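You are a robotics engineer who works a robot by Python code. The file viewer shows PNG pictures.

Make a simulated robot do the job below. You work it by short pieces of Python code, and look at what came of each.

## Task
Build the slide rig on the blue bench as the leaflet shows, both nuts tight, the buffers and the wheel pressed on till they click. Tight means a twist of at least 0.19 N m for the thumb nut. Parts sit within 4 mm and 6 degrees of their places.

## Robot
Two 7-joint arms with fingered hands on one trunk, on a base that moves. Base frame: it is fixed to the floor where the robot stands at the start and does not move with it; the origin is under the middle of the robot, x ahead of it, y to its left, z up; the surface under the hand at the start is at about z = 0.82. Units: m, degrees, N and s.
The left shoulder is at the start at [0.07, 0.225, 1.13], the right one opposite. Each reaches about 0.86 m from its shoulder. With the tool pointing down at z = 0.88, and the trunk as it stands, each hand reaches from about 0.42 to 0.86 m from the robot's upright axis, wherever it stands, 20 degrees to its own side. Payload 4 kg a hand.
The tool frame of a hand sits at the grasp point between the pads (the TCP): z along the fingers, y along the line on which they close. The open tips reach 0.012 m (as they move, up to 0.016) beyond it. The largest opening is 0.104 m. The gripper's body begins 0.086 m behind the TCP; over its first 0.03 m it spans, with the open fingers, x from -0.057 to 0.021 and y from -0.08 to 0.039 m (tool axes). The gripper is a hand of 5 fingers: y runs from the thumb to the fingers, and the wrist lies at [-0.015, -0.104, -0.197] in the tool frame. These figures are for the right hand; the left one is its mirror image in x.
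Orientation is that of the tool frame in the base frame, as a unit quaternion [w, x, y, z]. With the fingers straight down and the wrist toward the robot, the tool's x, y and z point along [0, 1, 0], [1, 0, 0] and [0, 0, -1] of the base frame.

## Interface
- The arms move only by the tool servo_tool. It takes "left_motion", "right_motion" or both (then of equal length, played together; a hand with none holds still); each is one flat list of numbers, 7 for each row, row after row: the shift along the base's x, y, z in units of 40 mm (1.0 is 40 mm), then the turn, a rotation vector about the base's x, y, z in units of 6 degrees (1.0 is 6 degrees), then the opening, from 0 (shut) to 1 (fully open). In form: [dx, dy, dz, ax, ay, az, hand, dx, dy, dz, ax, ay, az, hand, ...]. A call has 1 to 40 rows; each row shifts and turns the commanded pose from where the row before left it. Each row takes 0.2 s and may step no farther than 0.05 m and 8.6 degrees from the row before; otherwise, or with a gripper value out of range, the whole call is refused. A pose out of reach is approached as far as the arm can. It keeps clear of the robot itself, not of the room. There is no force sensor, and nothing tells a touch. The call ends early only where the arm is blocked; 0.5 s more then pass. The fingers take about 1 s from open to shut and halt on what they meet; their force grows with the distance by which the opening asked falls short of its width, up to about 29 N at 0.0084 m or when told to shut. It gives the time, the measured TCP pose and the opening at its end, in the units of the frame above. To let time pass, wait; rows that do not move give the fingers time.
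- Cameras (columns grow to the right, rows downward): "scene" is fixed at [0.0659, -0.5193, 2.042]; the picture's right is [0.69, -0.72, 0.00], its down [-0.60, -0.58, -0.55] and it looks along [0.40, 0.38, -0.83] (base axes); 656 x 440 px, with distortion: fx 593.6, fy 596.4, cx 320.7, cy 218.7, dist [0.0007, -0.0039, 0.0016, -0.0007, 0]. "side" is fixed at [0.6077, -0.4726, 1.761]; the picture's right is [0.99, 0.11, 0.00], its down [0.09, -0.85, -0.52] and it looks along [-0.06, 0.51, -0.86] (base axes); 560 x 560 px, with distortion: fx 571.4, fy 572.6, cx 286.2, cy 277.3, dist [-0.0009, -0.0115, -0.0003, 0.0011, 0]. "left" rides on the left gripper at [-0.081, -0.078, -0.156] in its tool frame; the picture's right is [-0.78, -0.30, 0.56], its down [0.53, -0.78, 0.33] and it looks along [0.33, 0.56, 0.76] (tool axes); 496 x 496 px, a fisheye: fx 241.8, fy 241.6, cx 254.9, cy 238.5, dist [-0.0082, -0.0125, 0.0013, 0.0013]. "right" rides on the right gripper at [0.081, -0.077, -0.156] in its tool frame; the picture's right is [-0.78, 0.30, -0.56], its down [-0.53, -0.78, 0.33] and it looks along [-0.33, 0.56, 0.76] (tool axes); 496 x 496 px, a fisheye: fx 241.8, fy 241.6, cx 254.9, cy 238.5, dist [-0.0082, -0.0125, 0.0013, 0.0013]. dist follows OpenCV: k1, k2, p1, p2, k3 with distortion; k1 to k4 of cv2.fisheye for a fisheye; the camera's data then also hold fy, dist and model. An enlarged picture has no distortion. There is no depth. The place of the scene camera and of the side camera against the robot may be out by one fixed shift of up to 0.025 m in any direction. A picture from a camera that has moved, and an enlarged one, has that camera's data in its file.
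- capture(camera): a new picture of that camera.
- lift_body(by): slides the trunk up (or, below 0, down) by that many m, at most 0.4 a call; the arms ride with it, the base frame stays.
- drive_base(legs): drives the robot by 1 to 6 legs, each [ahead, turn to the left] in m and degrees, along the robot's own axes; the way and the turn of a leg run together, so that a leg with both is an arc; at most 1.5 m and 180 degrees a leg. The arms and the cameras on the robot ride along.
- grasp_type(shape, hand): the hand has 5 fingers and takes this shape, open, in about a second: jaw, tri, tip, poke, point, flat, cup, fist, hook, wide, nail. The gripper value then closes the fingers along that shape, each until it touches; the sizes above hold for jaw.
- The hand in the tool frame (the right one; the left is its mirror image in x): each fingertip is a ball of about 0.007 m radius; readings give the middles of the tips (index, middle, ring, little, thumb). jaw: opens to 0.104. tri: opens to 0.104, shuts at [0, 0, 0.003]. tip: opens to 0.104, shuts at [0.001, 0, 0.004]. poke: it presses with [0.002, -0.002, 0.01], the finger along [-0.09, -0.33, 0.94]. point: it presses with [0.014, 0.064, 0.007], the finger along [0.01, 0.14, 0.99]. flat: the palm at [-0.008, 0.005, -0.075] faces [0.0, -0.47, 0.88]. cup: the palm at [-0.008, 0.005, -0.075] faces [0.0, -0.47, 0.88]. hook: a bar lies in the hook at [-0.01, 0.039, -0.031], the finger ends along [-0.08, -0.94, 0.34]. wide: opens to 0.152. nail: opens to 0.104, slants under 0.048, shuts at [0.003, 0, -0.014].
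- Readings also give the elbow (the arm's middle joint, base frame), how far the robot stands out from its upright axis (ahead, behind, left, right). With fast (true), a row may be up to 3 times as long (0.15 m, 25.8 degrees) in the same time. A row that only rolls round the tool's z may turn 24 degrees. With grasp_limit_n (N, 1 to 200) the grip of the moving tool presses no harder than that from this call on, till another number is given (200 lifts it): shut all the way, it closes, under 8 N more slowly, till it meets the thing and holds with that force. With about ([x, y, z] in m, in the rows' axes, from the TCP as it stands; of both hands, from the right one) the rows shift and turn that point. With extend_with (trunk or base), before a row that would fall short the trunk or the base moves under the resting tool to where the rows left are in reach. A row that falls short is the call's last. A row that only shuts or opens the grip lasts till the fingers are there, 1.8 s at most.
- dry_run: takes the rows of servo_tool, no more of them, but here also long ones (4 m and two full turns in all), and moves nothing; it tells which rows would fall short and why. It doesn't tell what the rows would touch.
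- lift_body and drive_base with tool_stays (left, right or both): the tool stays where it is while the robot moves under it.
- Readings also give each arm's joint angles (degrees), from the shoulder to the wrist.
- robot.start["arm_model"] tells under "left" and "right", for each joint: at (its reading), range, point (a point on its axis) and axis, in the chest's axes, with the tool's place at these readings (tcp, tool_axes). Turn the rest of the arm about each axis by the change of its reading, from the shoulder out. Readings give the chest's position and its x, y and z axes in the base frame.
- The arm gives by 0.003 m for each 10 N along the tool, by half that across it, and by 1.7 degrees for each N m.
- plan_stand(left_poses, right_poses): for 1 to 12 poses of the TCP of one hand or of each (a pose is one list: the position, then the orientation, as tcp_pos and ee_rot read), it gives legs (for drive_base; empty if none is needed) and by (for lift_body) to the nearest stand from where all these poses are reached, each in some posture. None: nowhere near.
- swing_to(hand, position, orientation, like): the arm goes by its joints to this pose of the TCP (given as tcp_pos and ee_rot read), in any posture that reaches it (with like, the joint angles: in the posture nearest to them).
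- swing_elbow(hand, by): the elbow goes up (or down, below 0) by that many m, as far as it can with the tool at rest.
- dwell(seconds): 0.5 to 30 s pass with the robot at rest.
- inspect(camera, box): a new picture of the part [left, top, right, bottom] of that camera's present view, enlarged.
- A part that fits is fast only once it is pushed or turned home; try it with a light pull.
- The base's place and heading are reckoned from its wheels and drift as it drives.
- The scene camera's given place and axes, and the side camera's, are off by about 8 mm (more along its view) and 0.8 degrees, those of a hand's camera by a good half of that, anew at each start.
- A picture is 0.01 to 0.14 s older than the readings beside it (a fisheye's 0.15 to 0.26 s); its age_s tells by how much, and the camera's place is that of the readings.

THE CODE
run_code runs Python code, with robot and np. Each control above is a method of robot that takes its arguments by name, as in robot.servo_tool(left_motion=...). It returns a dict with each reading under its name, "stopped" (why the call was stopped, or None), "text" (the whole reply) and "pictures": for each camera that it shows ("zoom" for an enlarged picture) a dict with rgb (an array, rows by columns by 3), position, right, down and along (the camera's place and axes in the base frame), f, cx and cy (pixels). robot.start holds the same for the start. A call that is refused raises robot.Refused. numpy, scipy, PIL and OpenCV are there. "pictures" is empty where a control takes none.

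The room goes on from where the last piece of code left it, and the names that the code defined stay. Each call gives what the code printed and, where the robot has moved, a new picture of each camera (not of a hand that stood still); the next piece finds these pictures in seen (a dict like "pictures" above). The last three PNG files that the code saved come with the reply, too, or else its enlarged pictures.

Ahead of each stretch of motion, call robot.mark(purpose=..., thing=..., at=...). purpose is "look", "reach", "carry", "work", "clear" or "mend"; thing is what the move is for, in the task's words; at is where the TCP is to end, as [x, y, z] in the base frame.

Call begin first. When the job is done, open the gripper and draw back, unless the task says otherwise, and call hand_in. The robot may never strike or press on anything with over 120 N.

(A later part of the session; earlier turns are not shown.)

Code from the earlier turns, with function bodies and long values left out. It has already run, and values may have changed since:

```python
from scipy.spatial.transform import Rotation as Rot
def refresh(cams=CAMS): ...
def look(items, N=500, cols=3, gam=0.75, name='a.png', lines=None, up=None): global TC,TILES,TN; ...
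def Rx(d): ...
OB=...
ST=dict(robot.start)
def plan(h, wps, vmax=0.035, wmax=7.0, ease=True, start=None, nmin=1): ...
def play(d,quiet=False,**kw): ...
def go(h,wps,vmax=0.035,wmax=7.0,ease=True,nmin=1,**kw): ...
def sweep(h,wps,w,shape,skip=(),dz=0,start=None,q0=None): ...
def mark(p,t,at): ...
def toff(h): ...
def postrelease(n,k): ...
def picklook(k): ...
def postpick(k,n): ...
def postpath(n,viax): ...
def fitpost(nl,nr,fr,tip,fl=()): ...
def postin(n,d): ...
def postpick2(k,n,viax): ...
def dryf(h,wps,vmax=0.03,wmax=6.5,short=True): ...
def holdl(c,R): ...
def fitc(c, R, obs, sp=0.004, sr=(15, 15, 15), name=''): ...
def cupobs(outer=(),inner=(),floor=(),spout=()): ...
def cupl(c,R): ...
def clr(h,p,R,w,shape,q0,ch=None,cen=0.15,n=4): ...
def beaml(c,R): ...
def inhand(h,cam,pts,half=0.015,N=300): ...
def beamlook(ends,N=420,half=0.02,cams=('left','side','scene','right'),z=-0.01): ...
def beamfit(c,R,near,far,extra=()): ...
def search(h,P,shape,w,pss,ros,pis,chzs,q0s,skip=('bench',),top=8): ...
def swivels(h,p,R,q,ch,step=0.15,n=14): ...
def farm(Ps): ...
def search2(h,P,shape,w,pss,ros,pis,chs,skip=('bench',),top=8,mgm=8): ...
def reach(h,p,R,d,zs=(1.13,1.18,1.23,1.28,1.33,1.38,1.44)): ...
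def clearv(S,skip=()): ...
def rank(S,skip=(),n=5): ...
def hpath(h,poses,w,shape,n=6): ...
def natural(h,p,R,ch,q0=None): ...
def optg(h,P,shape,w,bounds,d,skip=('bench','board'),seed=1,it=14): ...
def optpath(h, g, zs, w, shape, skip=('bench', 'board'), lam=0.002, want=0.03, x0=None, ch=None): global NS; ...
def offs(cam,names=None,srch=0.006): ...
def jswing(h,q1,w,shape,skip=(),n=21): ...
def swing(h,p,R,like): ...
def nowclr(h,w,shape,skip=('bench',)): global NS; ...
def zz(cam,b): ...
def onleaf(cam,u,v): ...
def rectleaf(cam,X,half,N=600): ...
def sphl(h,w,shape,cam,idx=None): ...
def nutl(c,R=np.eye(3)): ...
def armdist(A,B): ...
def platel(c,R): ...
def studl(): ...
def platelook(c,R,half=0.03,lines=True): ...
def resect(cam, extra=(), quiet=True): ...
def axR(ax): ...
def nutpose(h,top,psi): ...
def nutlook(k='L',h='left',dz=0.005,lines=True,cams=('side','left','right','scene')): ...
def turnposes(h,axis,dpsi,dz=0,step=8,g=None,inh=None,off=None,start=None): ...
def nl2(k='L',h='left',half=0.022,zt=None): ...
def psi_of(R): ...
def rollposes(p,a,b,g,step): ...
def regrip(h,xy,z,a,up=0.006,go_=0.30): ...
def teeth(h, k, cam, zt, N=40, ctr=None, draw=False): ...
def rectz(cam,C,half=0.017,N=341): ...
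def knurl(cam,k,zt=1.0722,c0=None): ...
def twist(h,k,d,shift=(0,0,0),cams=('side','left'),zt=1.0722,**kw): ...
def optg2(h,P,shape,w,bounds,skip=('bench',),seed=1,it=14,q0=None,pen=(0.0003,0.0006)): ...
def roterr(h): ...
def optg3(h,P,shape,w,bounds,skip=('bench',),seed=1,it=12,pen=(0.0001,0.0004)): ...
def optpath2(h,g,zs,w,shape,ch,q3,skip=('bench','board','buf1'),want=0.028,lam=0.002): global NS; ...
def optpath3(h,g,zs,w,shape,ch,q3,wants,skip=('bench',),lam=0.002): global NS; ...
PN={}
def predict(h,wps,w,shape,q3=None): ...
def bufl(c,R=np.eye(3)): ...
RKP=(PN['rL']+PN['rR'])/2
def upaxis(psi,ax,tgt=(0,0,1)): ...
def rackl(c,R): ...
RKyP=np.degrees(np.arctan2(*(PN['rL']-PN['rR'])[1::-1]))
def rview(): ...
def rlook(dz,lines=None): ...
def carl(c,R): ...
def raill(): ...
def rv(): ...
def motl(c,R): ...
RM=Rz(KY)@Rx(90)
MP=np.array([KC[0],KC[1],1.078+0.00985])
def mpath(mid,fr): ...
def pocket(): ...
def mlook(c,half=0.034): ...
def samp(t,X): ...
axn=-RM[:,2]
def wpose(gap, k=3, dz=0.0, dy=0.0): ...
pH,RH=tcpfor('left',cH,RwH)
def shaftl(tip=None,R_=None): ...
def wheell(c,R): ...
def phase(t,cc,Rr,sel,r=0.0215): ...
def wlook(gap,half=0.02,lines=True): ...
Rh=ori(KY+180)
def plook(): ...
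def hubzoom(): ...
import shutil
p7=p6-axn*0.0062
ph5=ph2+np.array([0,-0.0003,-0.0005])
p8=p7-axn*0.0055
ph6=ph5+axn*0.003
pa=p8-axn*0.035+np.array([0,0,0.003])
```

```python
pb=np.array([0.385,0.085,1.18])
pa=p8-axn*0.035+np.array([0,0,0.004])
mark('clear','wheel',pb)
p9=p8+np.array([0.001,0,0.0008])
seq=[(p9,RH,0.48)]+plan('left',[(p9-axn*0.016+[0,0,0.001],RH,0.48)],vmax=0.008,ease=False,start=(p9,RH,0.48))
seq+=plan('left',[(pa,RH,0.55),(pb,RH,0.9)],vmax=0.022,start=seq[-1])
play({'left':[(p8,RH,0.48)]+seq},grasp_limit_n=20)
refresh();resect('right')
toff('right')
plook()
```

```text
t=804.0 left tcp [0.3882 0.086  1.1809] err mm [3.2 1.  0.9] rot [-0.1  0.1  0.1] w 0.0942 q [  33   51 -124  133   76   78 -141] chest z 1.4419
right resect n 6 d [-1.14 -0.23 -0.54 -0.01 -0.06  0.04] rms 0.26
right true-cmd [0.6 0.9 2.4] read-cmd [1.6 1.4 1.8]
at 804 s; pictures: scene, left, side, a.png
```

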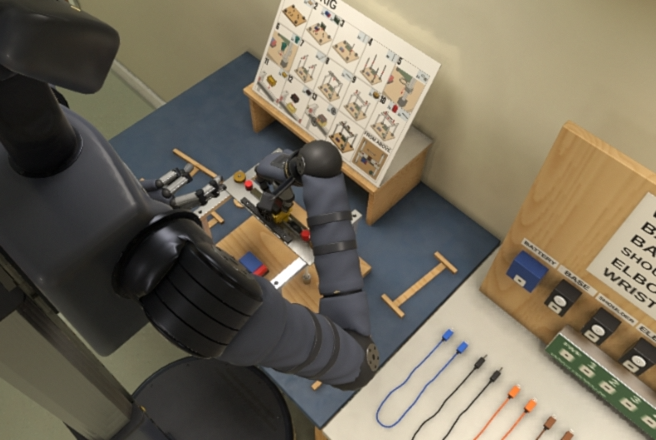

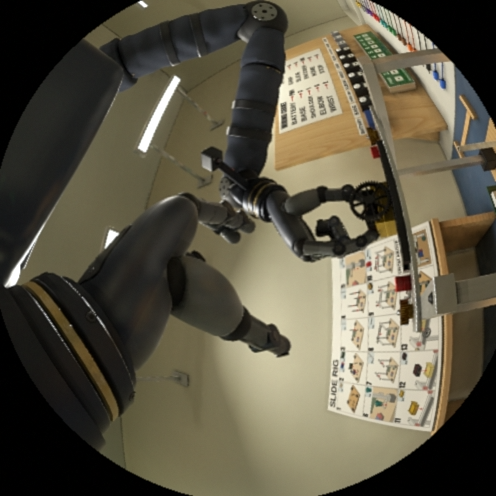

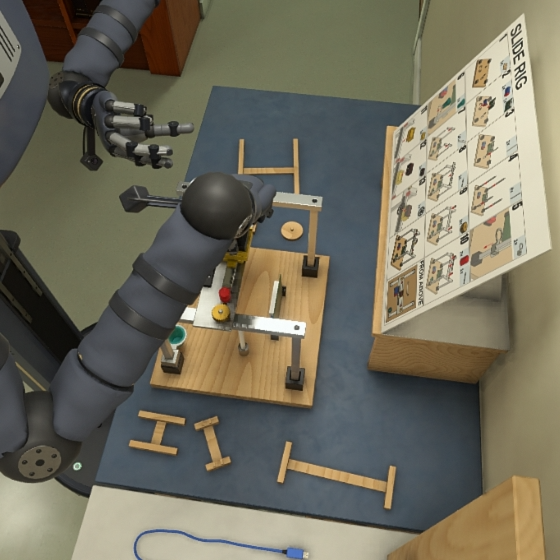

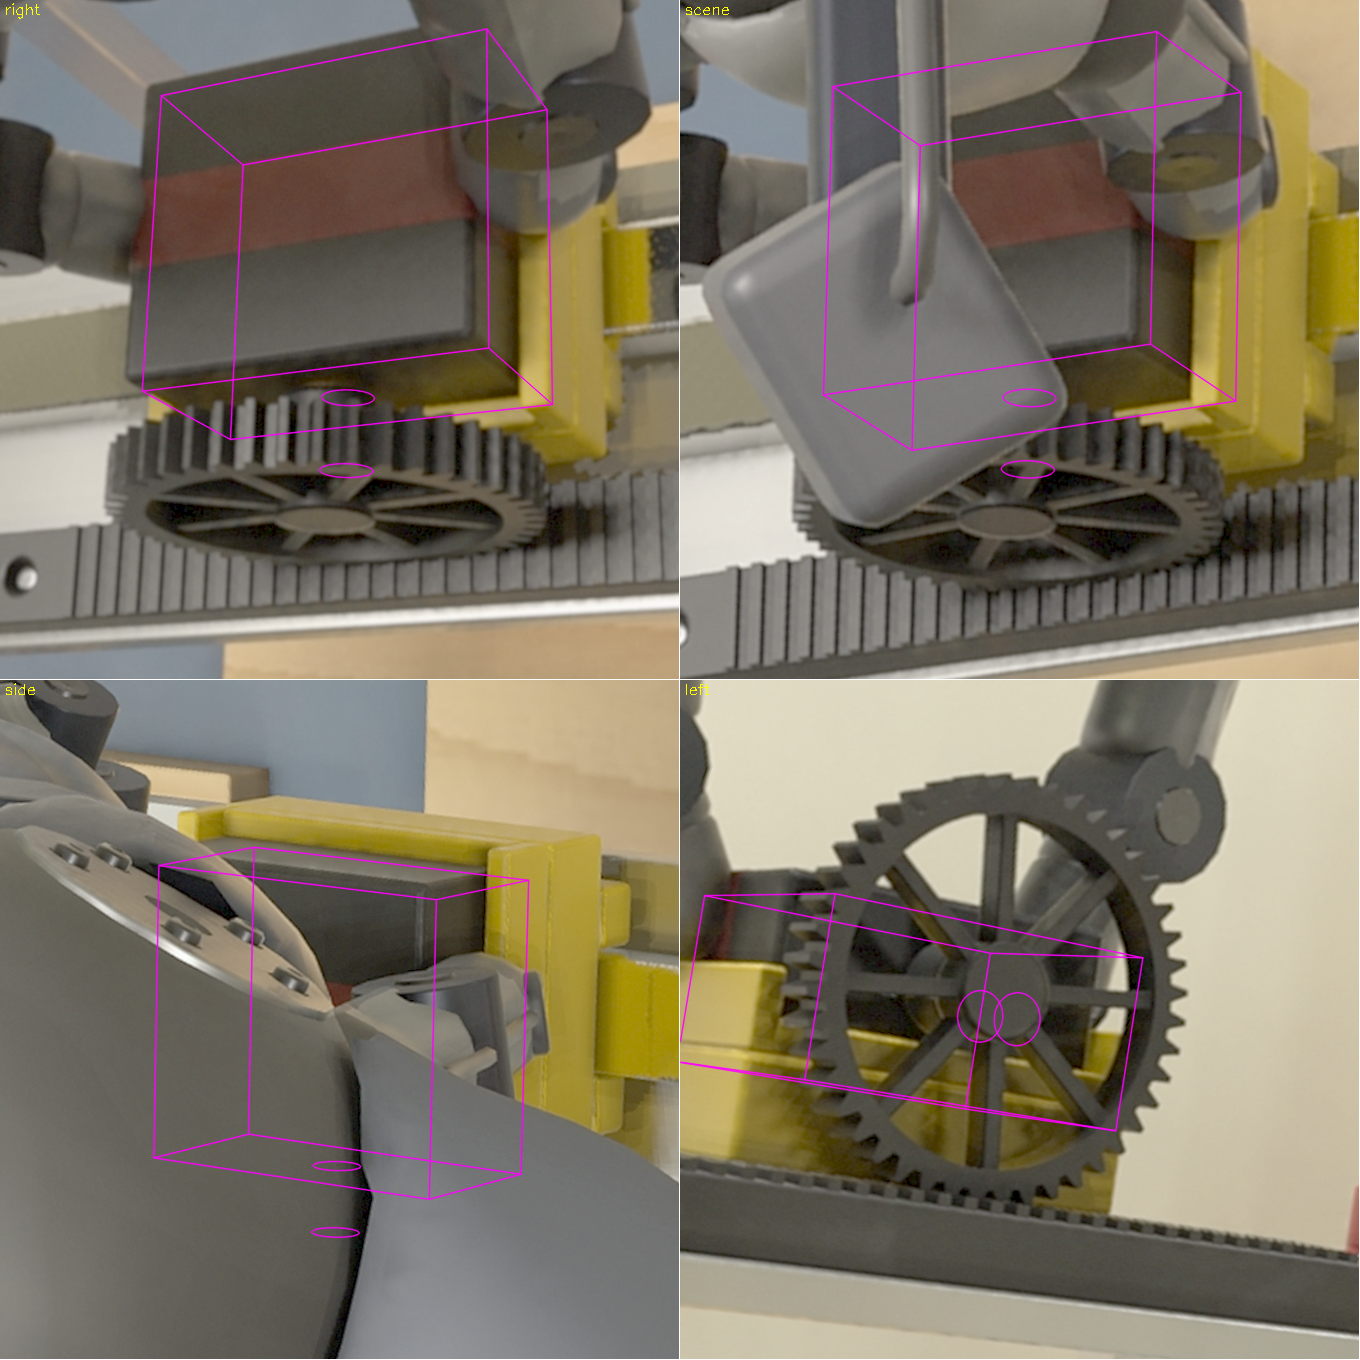

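```python
def Rz(a): return Rot.from_euler('z',a,degrees=True).as_matrix()
RKR=Rz(RKyP)
def framel(d=np.zeros(3)):
    return rackl(np.array([RKP[0],RKP[1],1.0651])+d,RKR)+bufl(PN['bL']+[0,0,0.008]+d)+bufl(PN['bR']+[0,0,0.008]+d)
L=framel()+motl(MP,RM)
look([('right',PN['rL'],0.016),('right',PN['rR'],0.016),('right',PN['bR']+[0,0,0.003],0.016),('scene',PN['rL'],0.016),('scene',PN['rR'],0.016),('scene',PN['bL']+[0,0,0.003],0.016),('side',PN['bR']+[0,0,0.003],0.016),('left',PN['bL'],0.02),('left',PN['bR'],0.02)],N=450,cols=3,gam=0.55,lines=L)
```

```text
at 804 s; pictures: a.png
```

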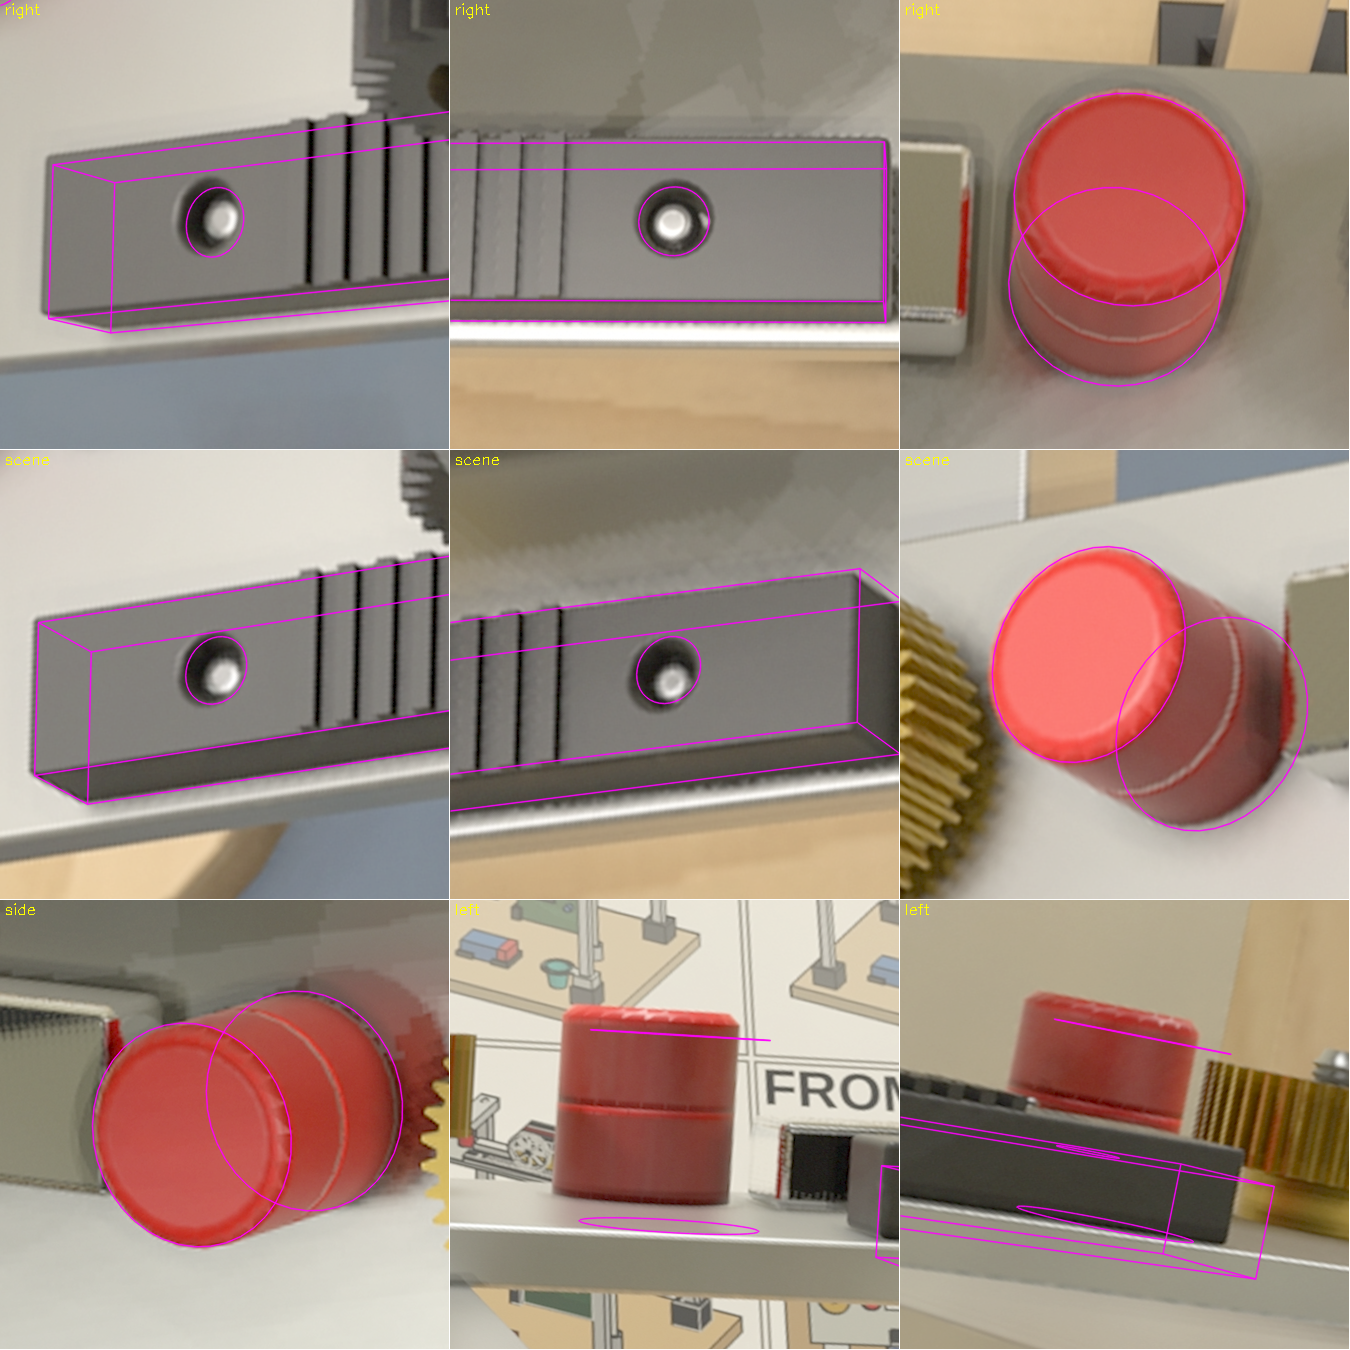

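```python
ph7=ph6+np.array([-0.0014,-0.001,-0.001])
pu=ph7+np.array([0,0,0.05])
sweep('right',[(pu,Rh,0.58)],0.06,'tip',skip=('bench','motor','carr'))
mark('clear','motor',pu)
seq=plan('right',[(ph7,Rh,0)],nmin=2)+[(ph7,Rh,0.56)]*3
seq+=plan('right',[(pu,Rh,0.6)],vmax=0.012,start=seq[-1])
play({'right':seq})
refresh();resect('right');resect('left')
toff('right')
look([('right',MP+[-0.012,0,0.003],0.036),('scene',MP+[-0.012,0,0.003],0.036),('side',MP+[-0.0,0,0.0],0.04),('left',MP+[-0.015,0,-0.005],0.04)],N=680,cols=2,gam=0.5,lines=motl(MP,RM)+framel())
```

```text
sweep right clear (0.0258, 'wheel', 0, 0) margin 22 err 0.0 q [ 39.  29. -52. 122.  65. -81. -18.]
t=807.2 right tcp [ 0.4805 -0.0042  1.1472] err mm [1.2 0.6 2.9] rot [-0.  -0.3  0.1] w 0.0629 q [ 28  19 -39 122  58 -93 -24] chest z 1.4415
right resect n 5 d [-2.61  0.62  0.11 -0.01  0.03  0.02] rms 0.05
left resect n 11 d [-0.95 -1.03 -1.86 -0.   -0.05 -0.01] rms 0.03
right true-cmd [0.3 0.3 0.7] read-cmd [1.2 0.6 2.9]
at 807 s; pictures: scene, right, side, a.png
```

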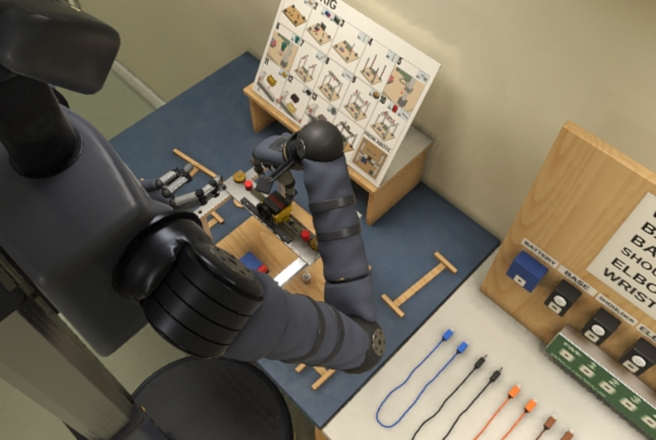

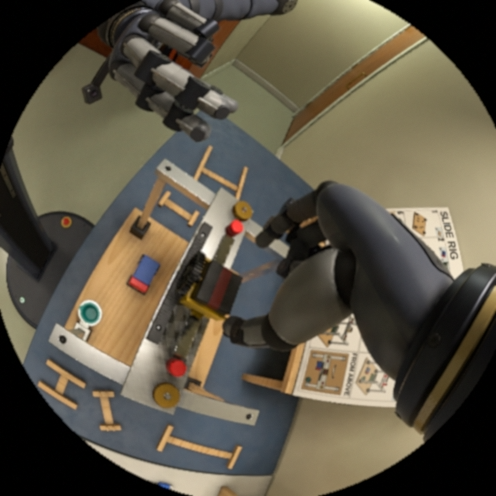

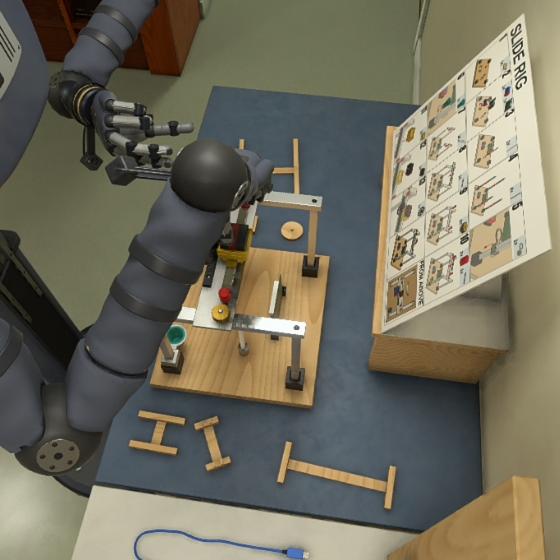

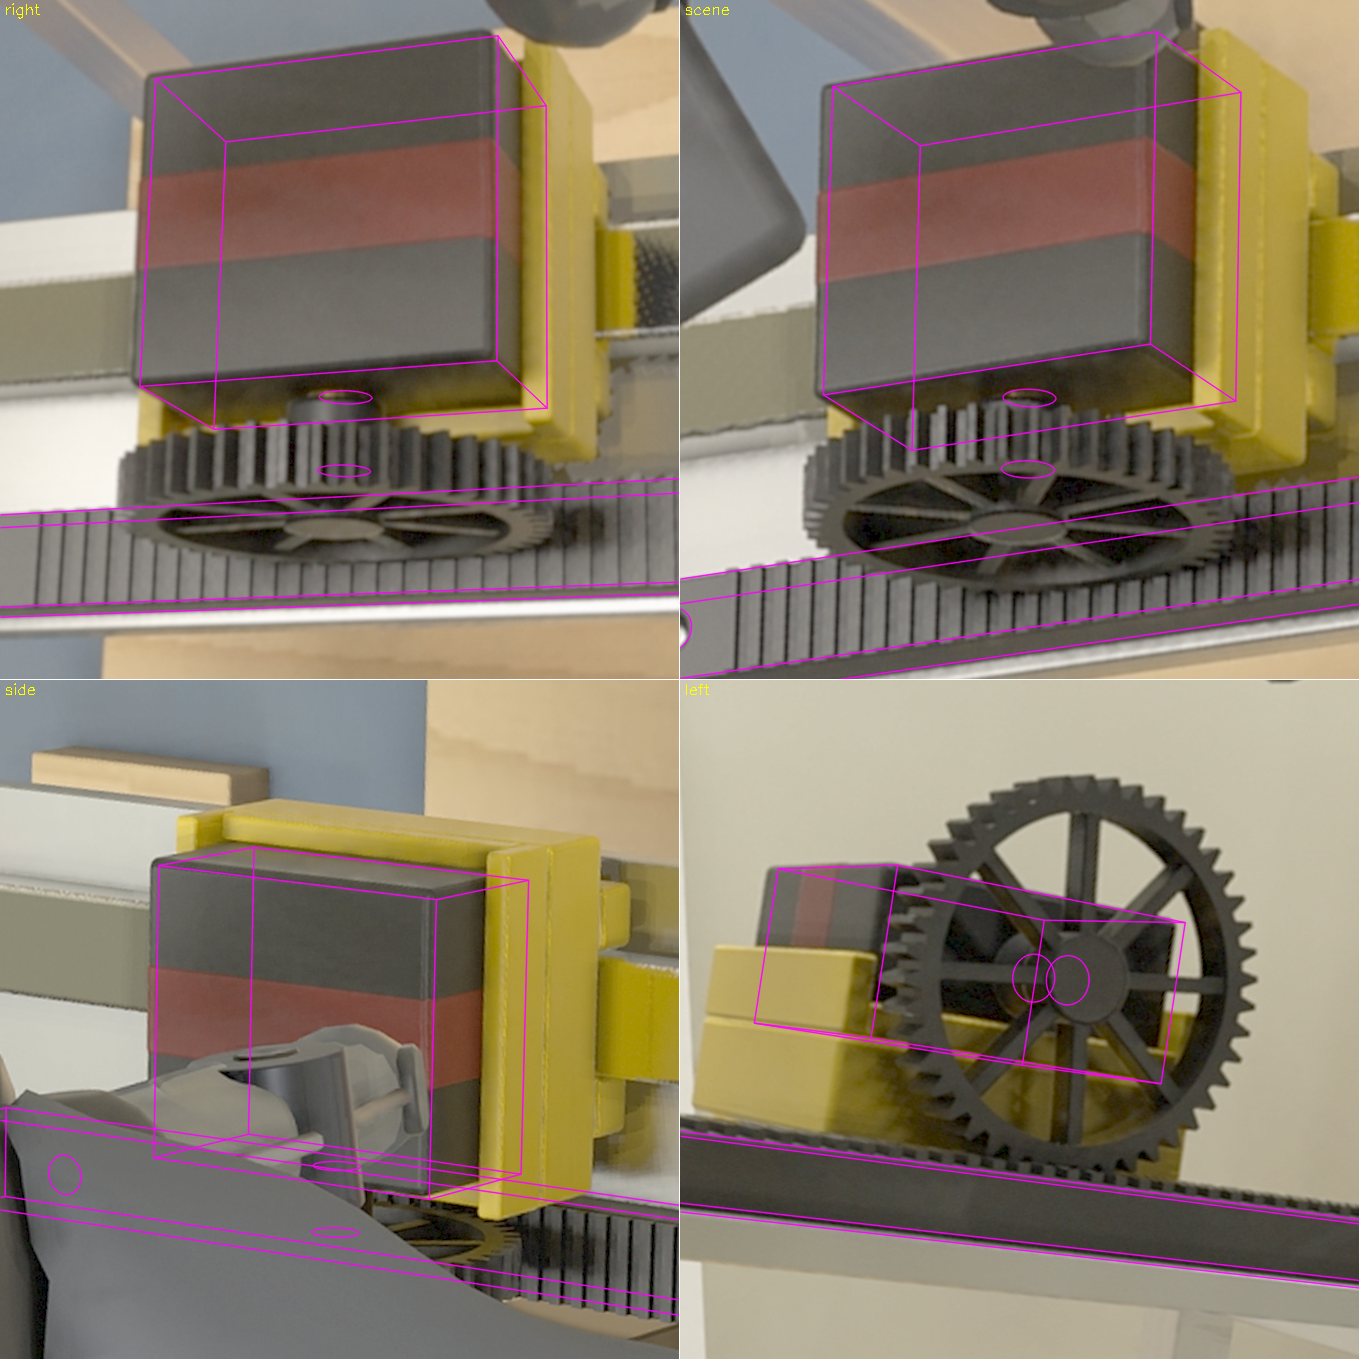

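```python
pe=np.array([0.52,-0.24,1.19])
wps=[(pu+[0.005,-0.04,0.025],Rh,0.75),(pe,Rh,1.0)]
sweep('right',wps,0.104,'tip',skip=('bench',)); ok=dryf('right',wps)
if ok:
    mark('clear','motor',pe)
    go('right',wps,vmax=0.035)
refresh()
```

```text
sweep right clear (0.0487, 'wheel', 0, 0) margin 19 err 0.0 q [ 45.  69. -47. 115. 105. -72. -52.]
10 every row is in reach
t=809.4 right tcp [ 0.5212 -0.2378  1.1932] err mm [1.2 2.2 3.2] rot [-0.1 -0.2 -0. ] w 0.1 q [ 24  48 -12 116  91 -96 -48] chest z 1.4414
at 809 s; pictures: scene, right, side
```

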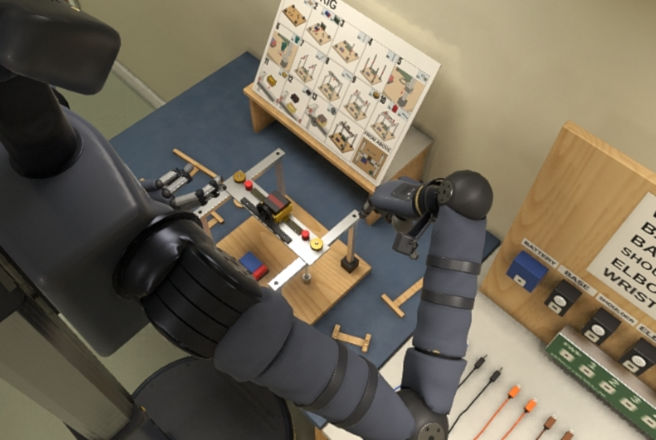

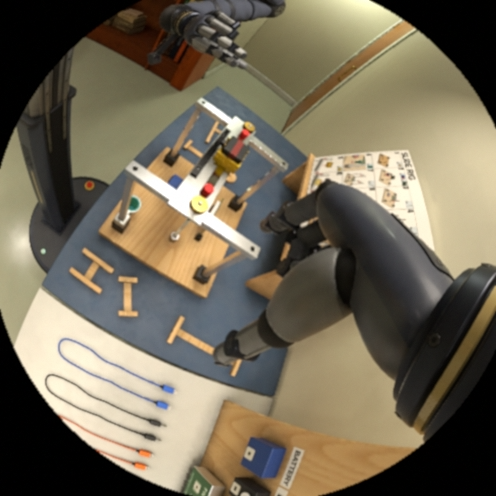

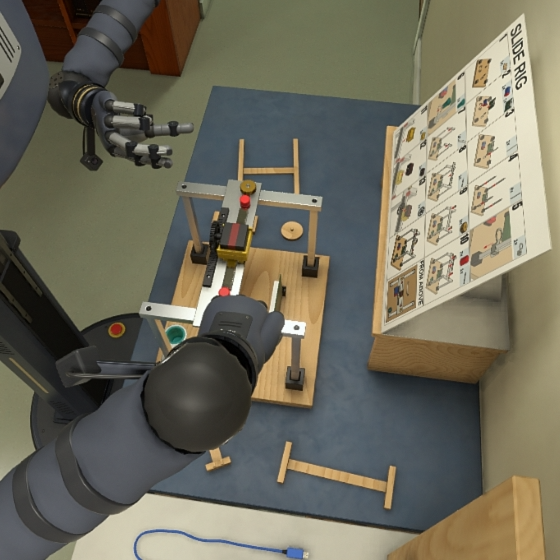

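```python
from PIL import Image
def zz(cam,box): return Image.fromarray(np.asarray(robot.inspect(camera=cam,box=box)['pictures']['zoom']['rgb']).astype('uint8'))
a=zz('scene',[190,135,380,325]); b=zz('right',[95,85,305,295])
c=zz('scene',[300,100,400,200]); d=zz('side',[135,165,345,375])
W=680
im=Image.new('RGB',(2*W,2*W))
for i,x in enumerate((a,b,c,d)): im.paste(x.resize((W,W),Image.LANCZOS),((i%2)*W,(i//2)*W))
im.save('fin.png')
e=zz('scene',[245,0,445,200]).resize((1200,1200),Image.LANCZOS); e.save('leaf.png')
```

```text
at 809 s; pictures: fin.png, leaf.png
```

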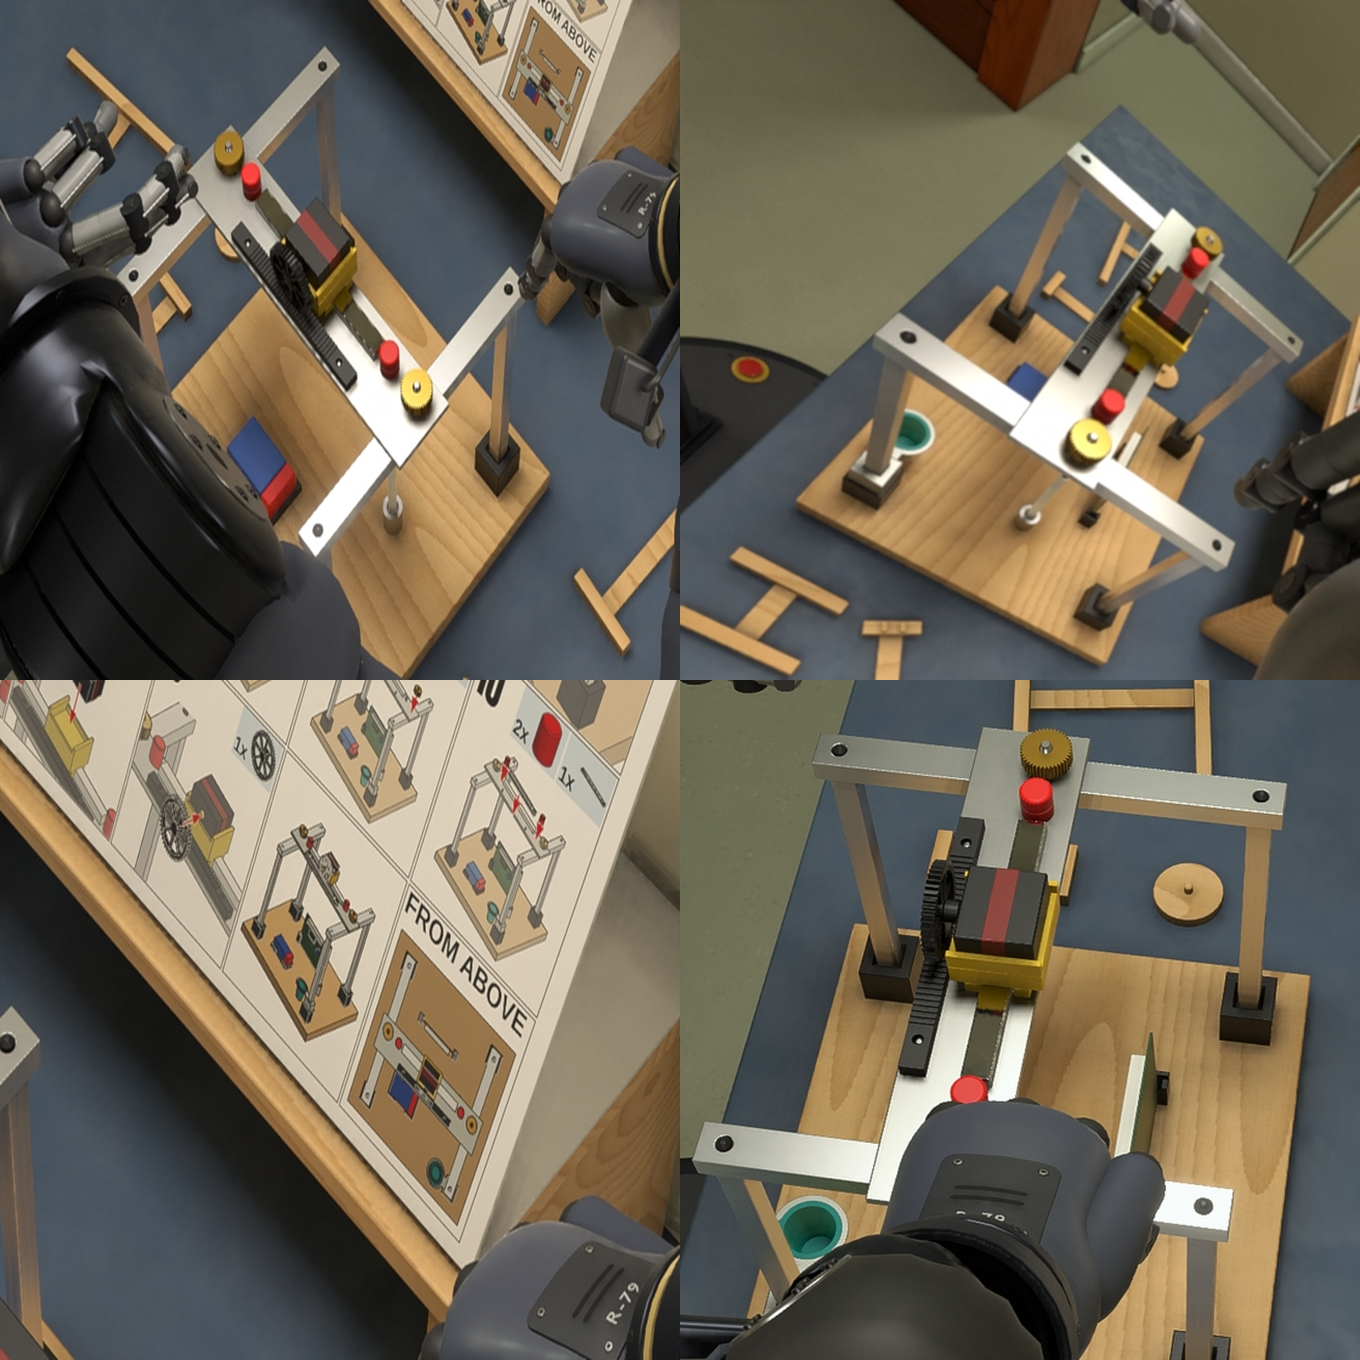

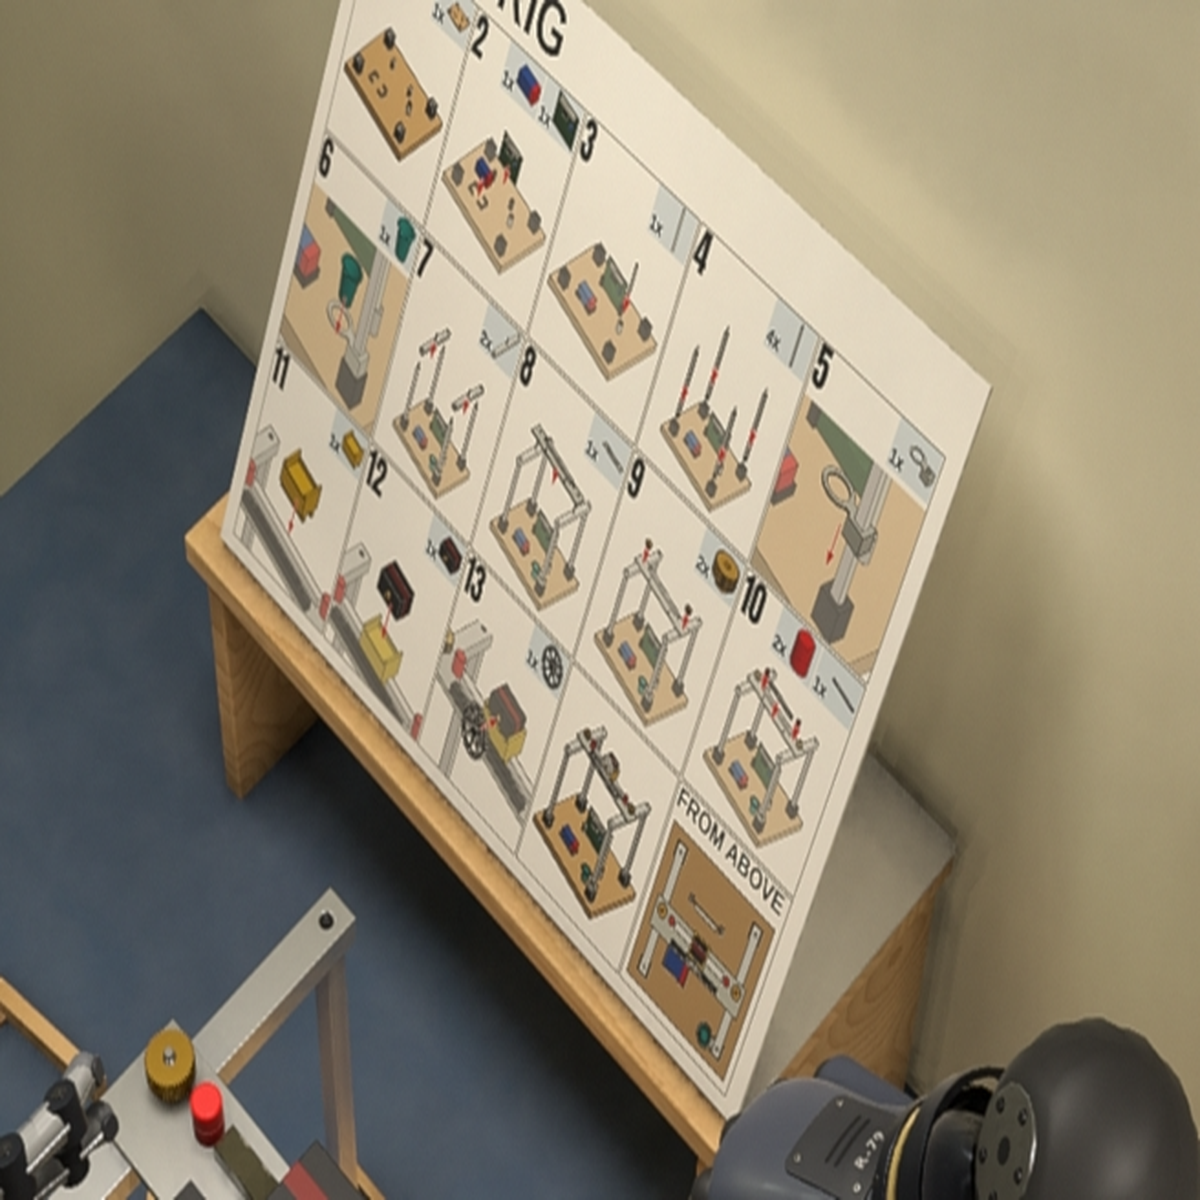

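```python
resect('right');resect('left')
for k in ('psFR','psNR','psFL','psNL','beamR','beamL','nutL','nutR','hold','bat','pcb','rod'): print(k,OB[k][0].round(4),OB[k][1].round(4))
tp=lambda k: np.array([OB[k][0][0],OB[k][0][1],OB['beamR'][0][2]-0.006])
look([('left',tp('psNR'),0.02),('left',tp('psFR'),0.02),('left',tp('psFL'),0.02),('side',tp('psNL'),0.02),
      ('right',tp('psNR'),0.02),('right',tp('psFR'),0.02),('left',OB['nutL'][0],0.02),('right',OB['nutR'][0],0.02),
      ('right',OB['hold'][0],0.045),('scene',OB['bat'][0],0.045),('side',OB['pcb'][0],0.06),('right',OB['rod'][0]-[0,0,0.04],0.06)],N=340,cols=4,gam=0.6)
```

```text
right resect n 8 d [ 0.14 -2.41 -0.2   0.06 -0.    0.11] rms 0.05
left resect n 11 d [-1.12 -1.11 -0.95  0.   -0.1   0.04] rms 0.03
psFR [ 0.5806 -0.1194  0.947 ] [0.007 0.007 0.108]
psNR [ 0.3676 -0.1139  0.947 ] [0.007 0.007 0.108]
psFL [0.5857 0.1049 0.947 ] [0.007 0.007 0.108]
psNL [0.3735 0.1104 0.947 ] [0.007 0.007 0.108]
beamR [ 0.4738 -0.1169  1.047 ] [0.118  0.01   0.0065]
beamL [0.4796 0.1076 1.047 ] [0.118  0.01   0.0065]
nutL [0.4796 0.1076 1.0661] [0.012 0.012 0.009]
nutR [ 0.4738 -0.1169  1.0661] [0.012 0.012 0.009]
hold [ 0.3682 -0.095   0.881 ] [0.021 0.04  0.004]
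bat [0.4225 0.0385 0.8505] [0.017 0.03  0.011]
pcb [0.5355 0.0043 0.874 ] [0.007 0.051 0.035]
rod [ 0.4853 -0.0748  0.895 ] [0.005 0.005 0.056]
at 809 s; pictures: a.png
```

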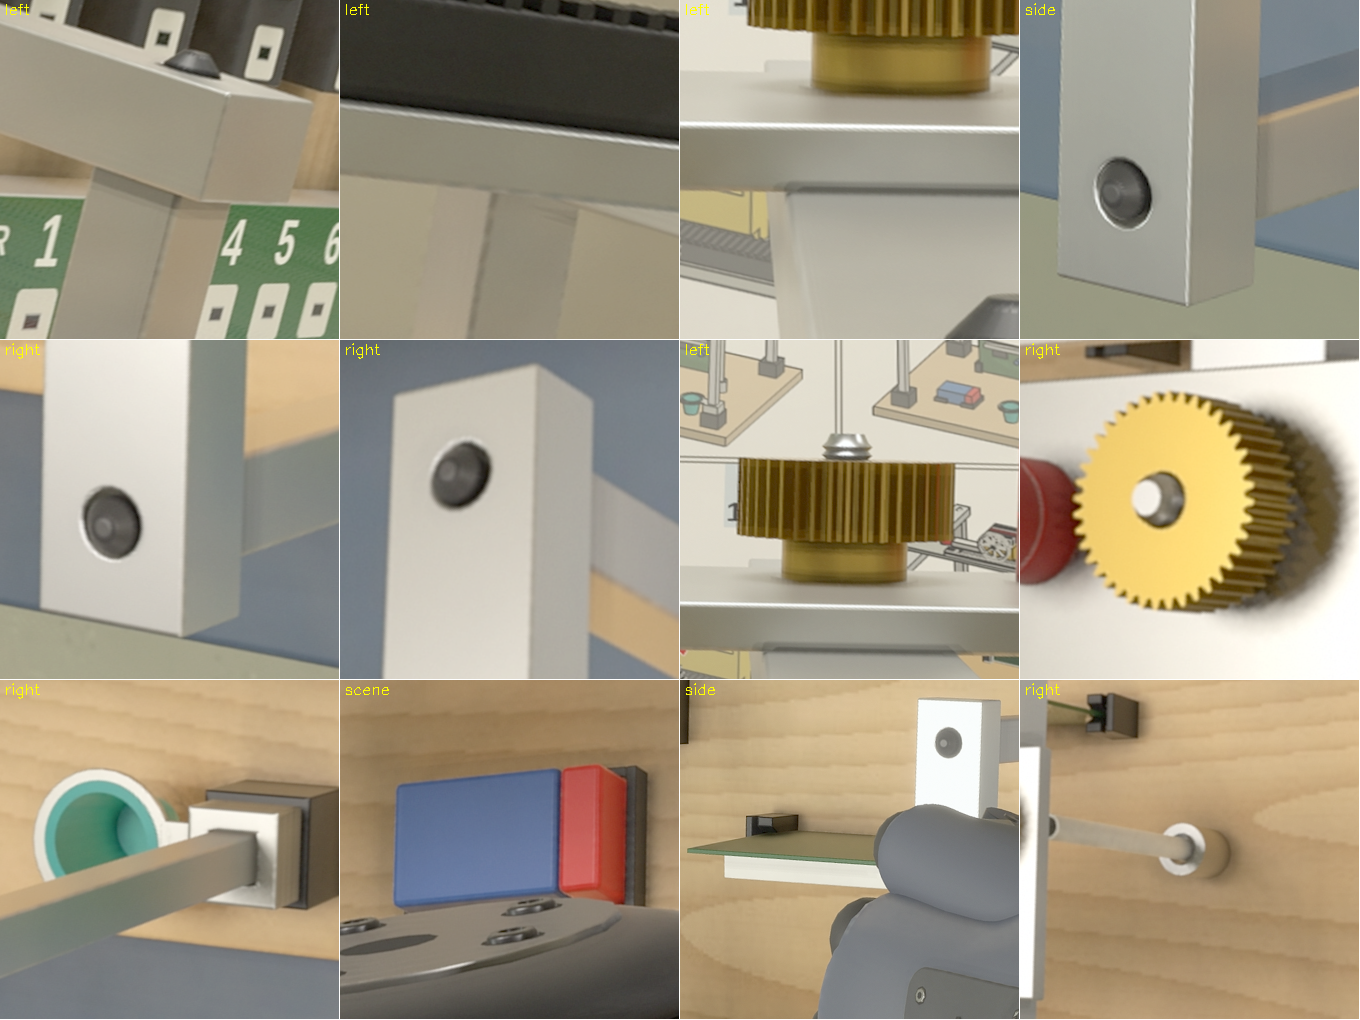

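Request:
hand_in()

```text
Handed in.
```

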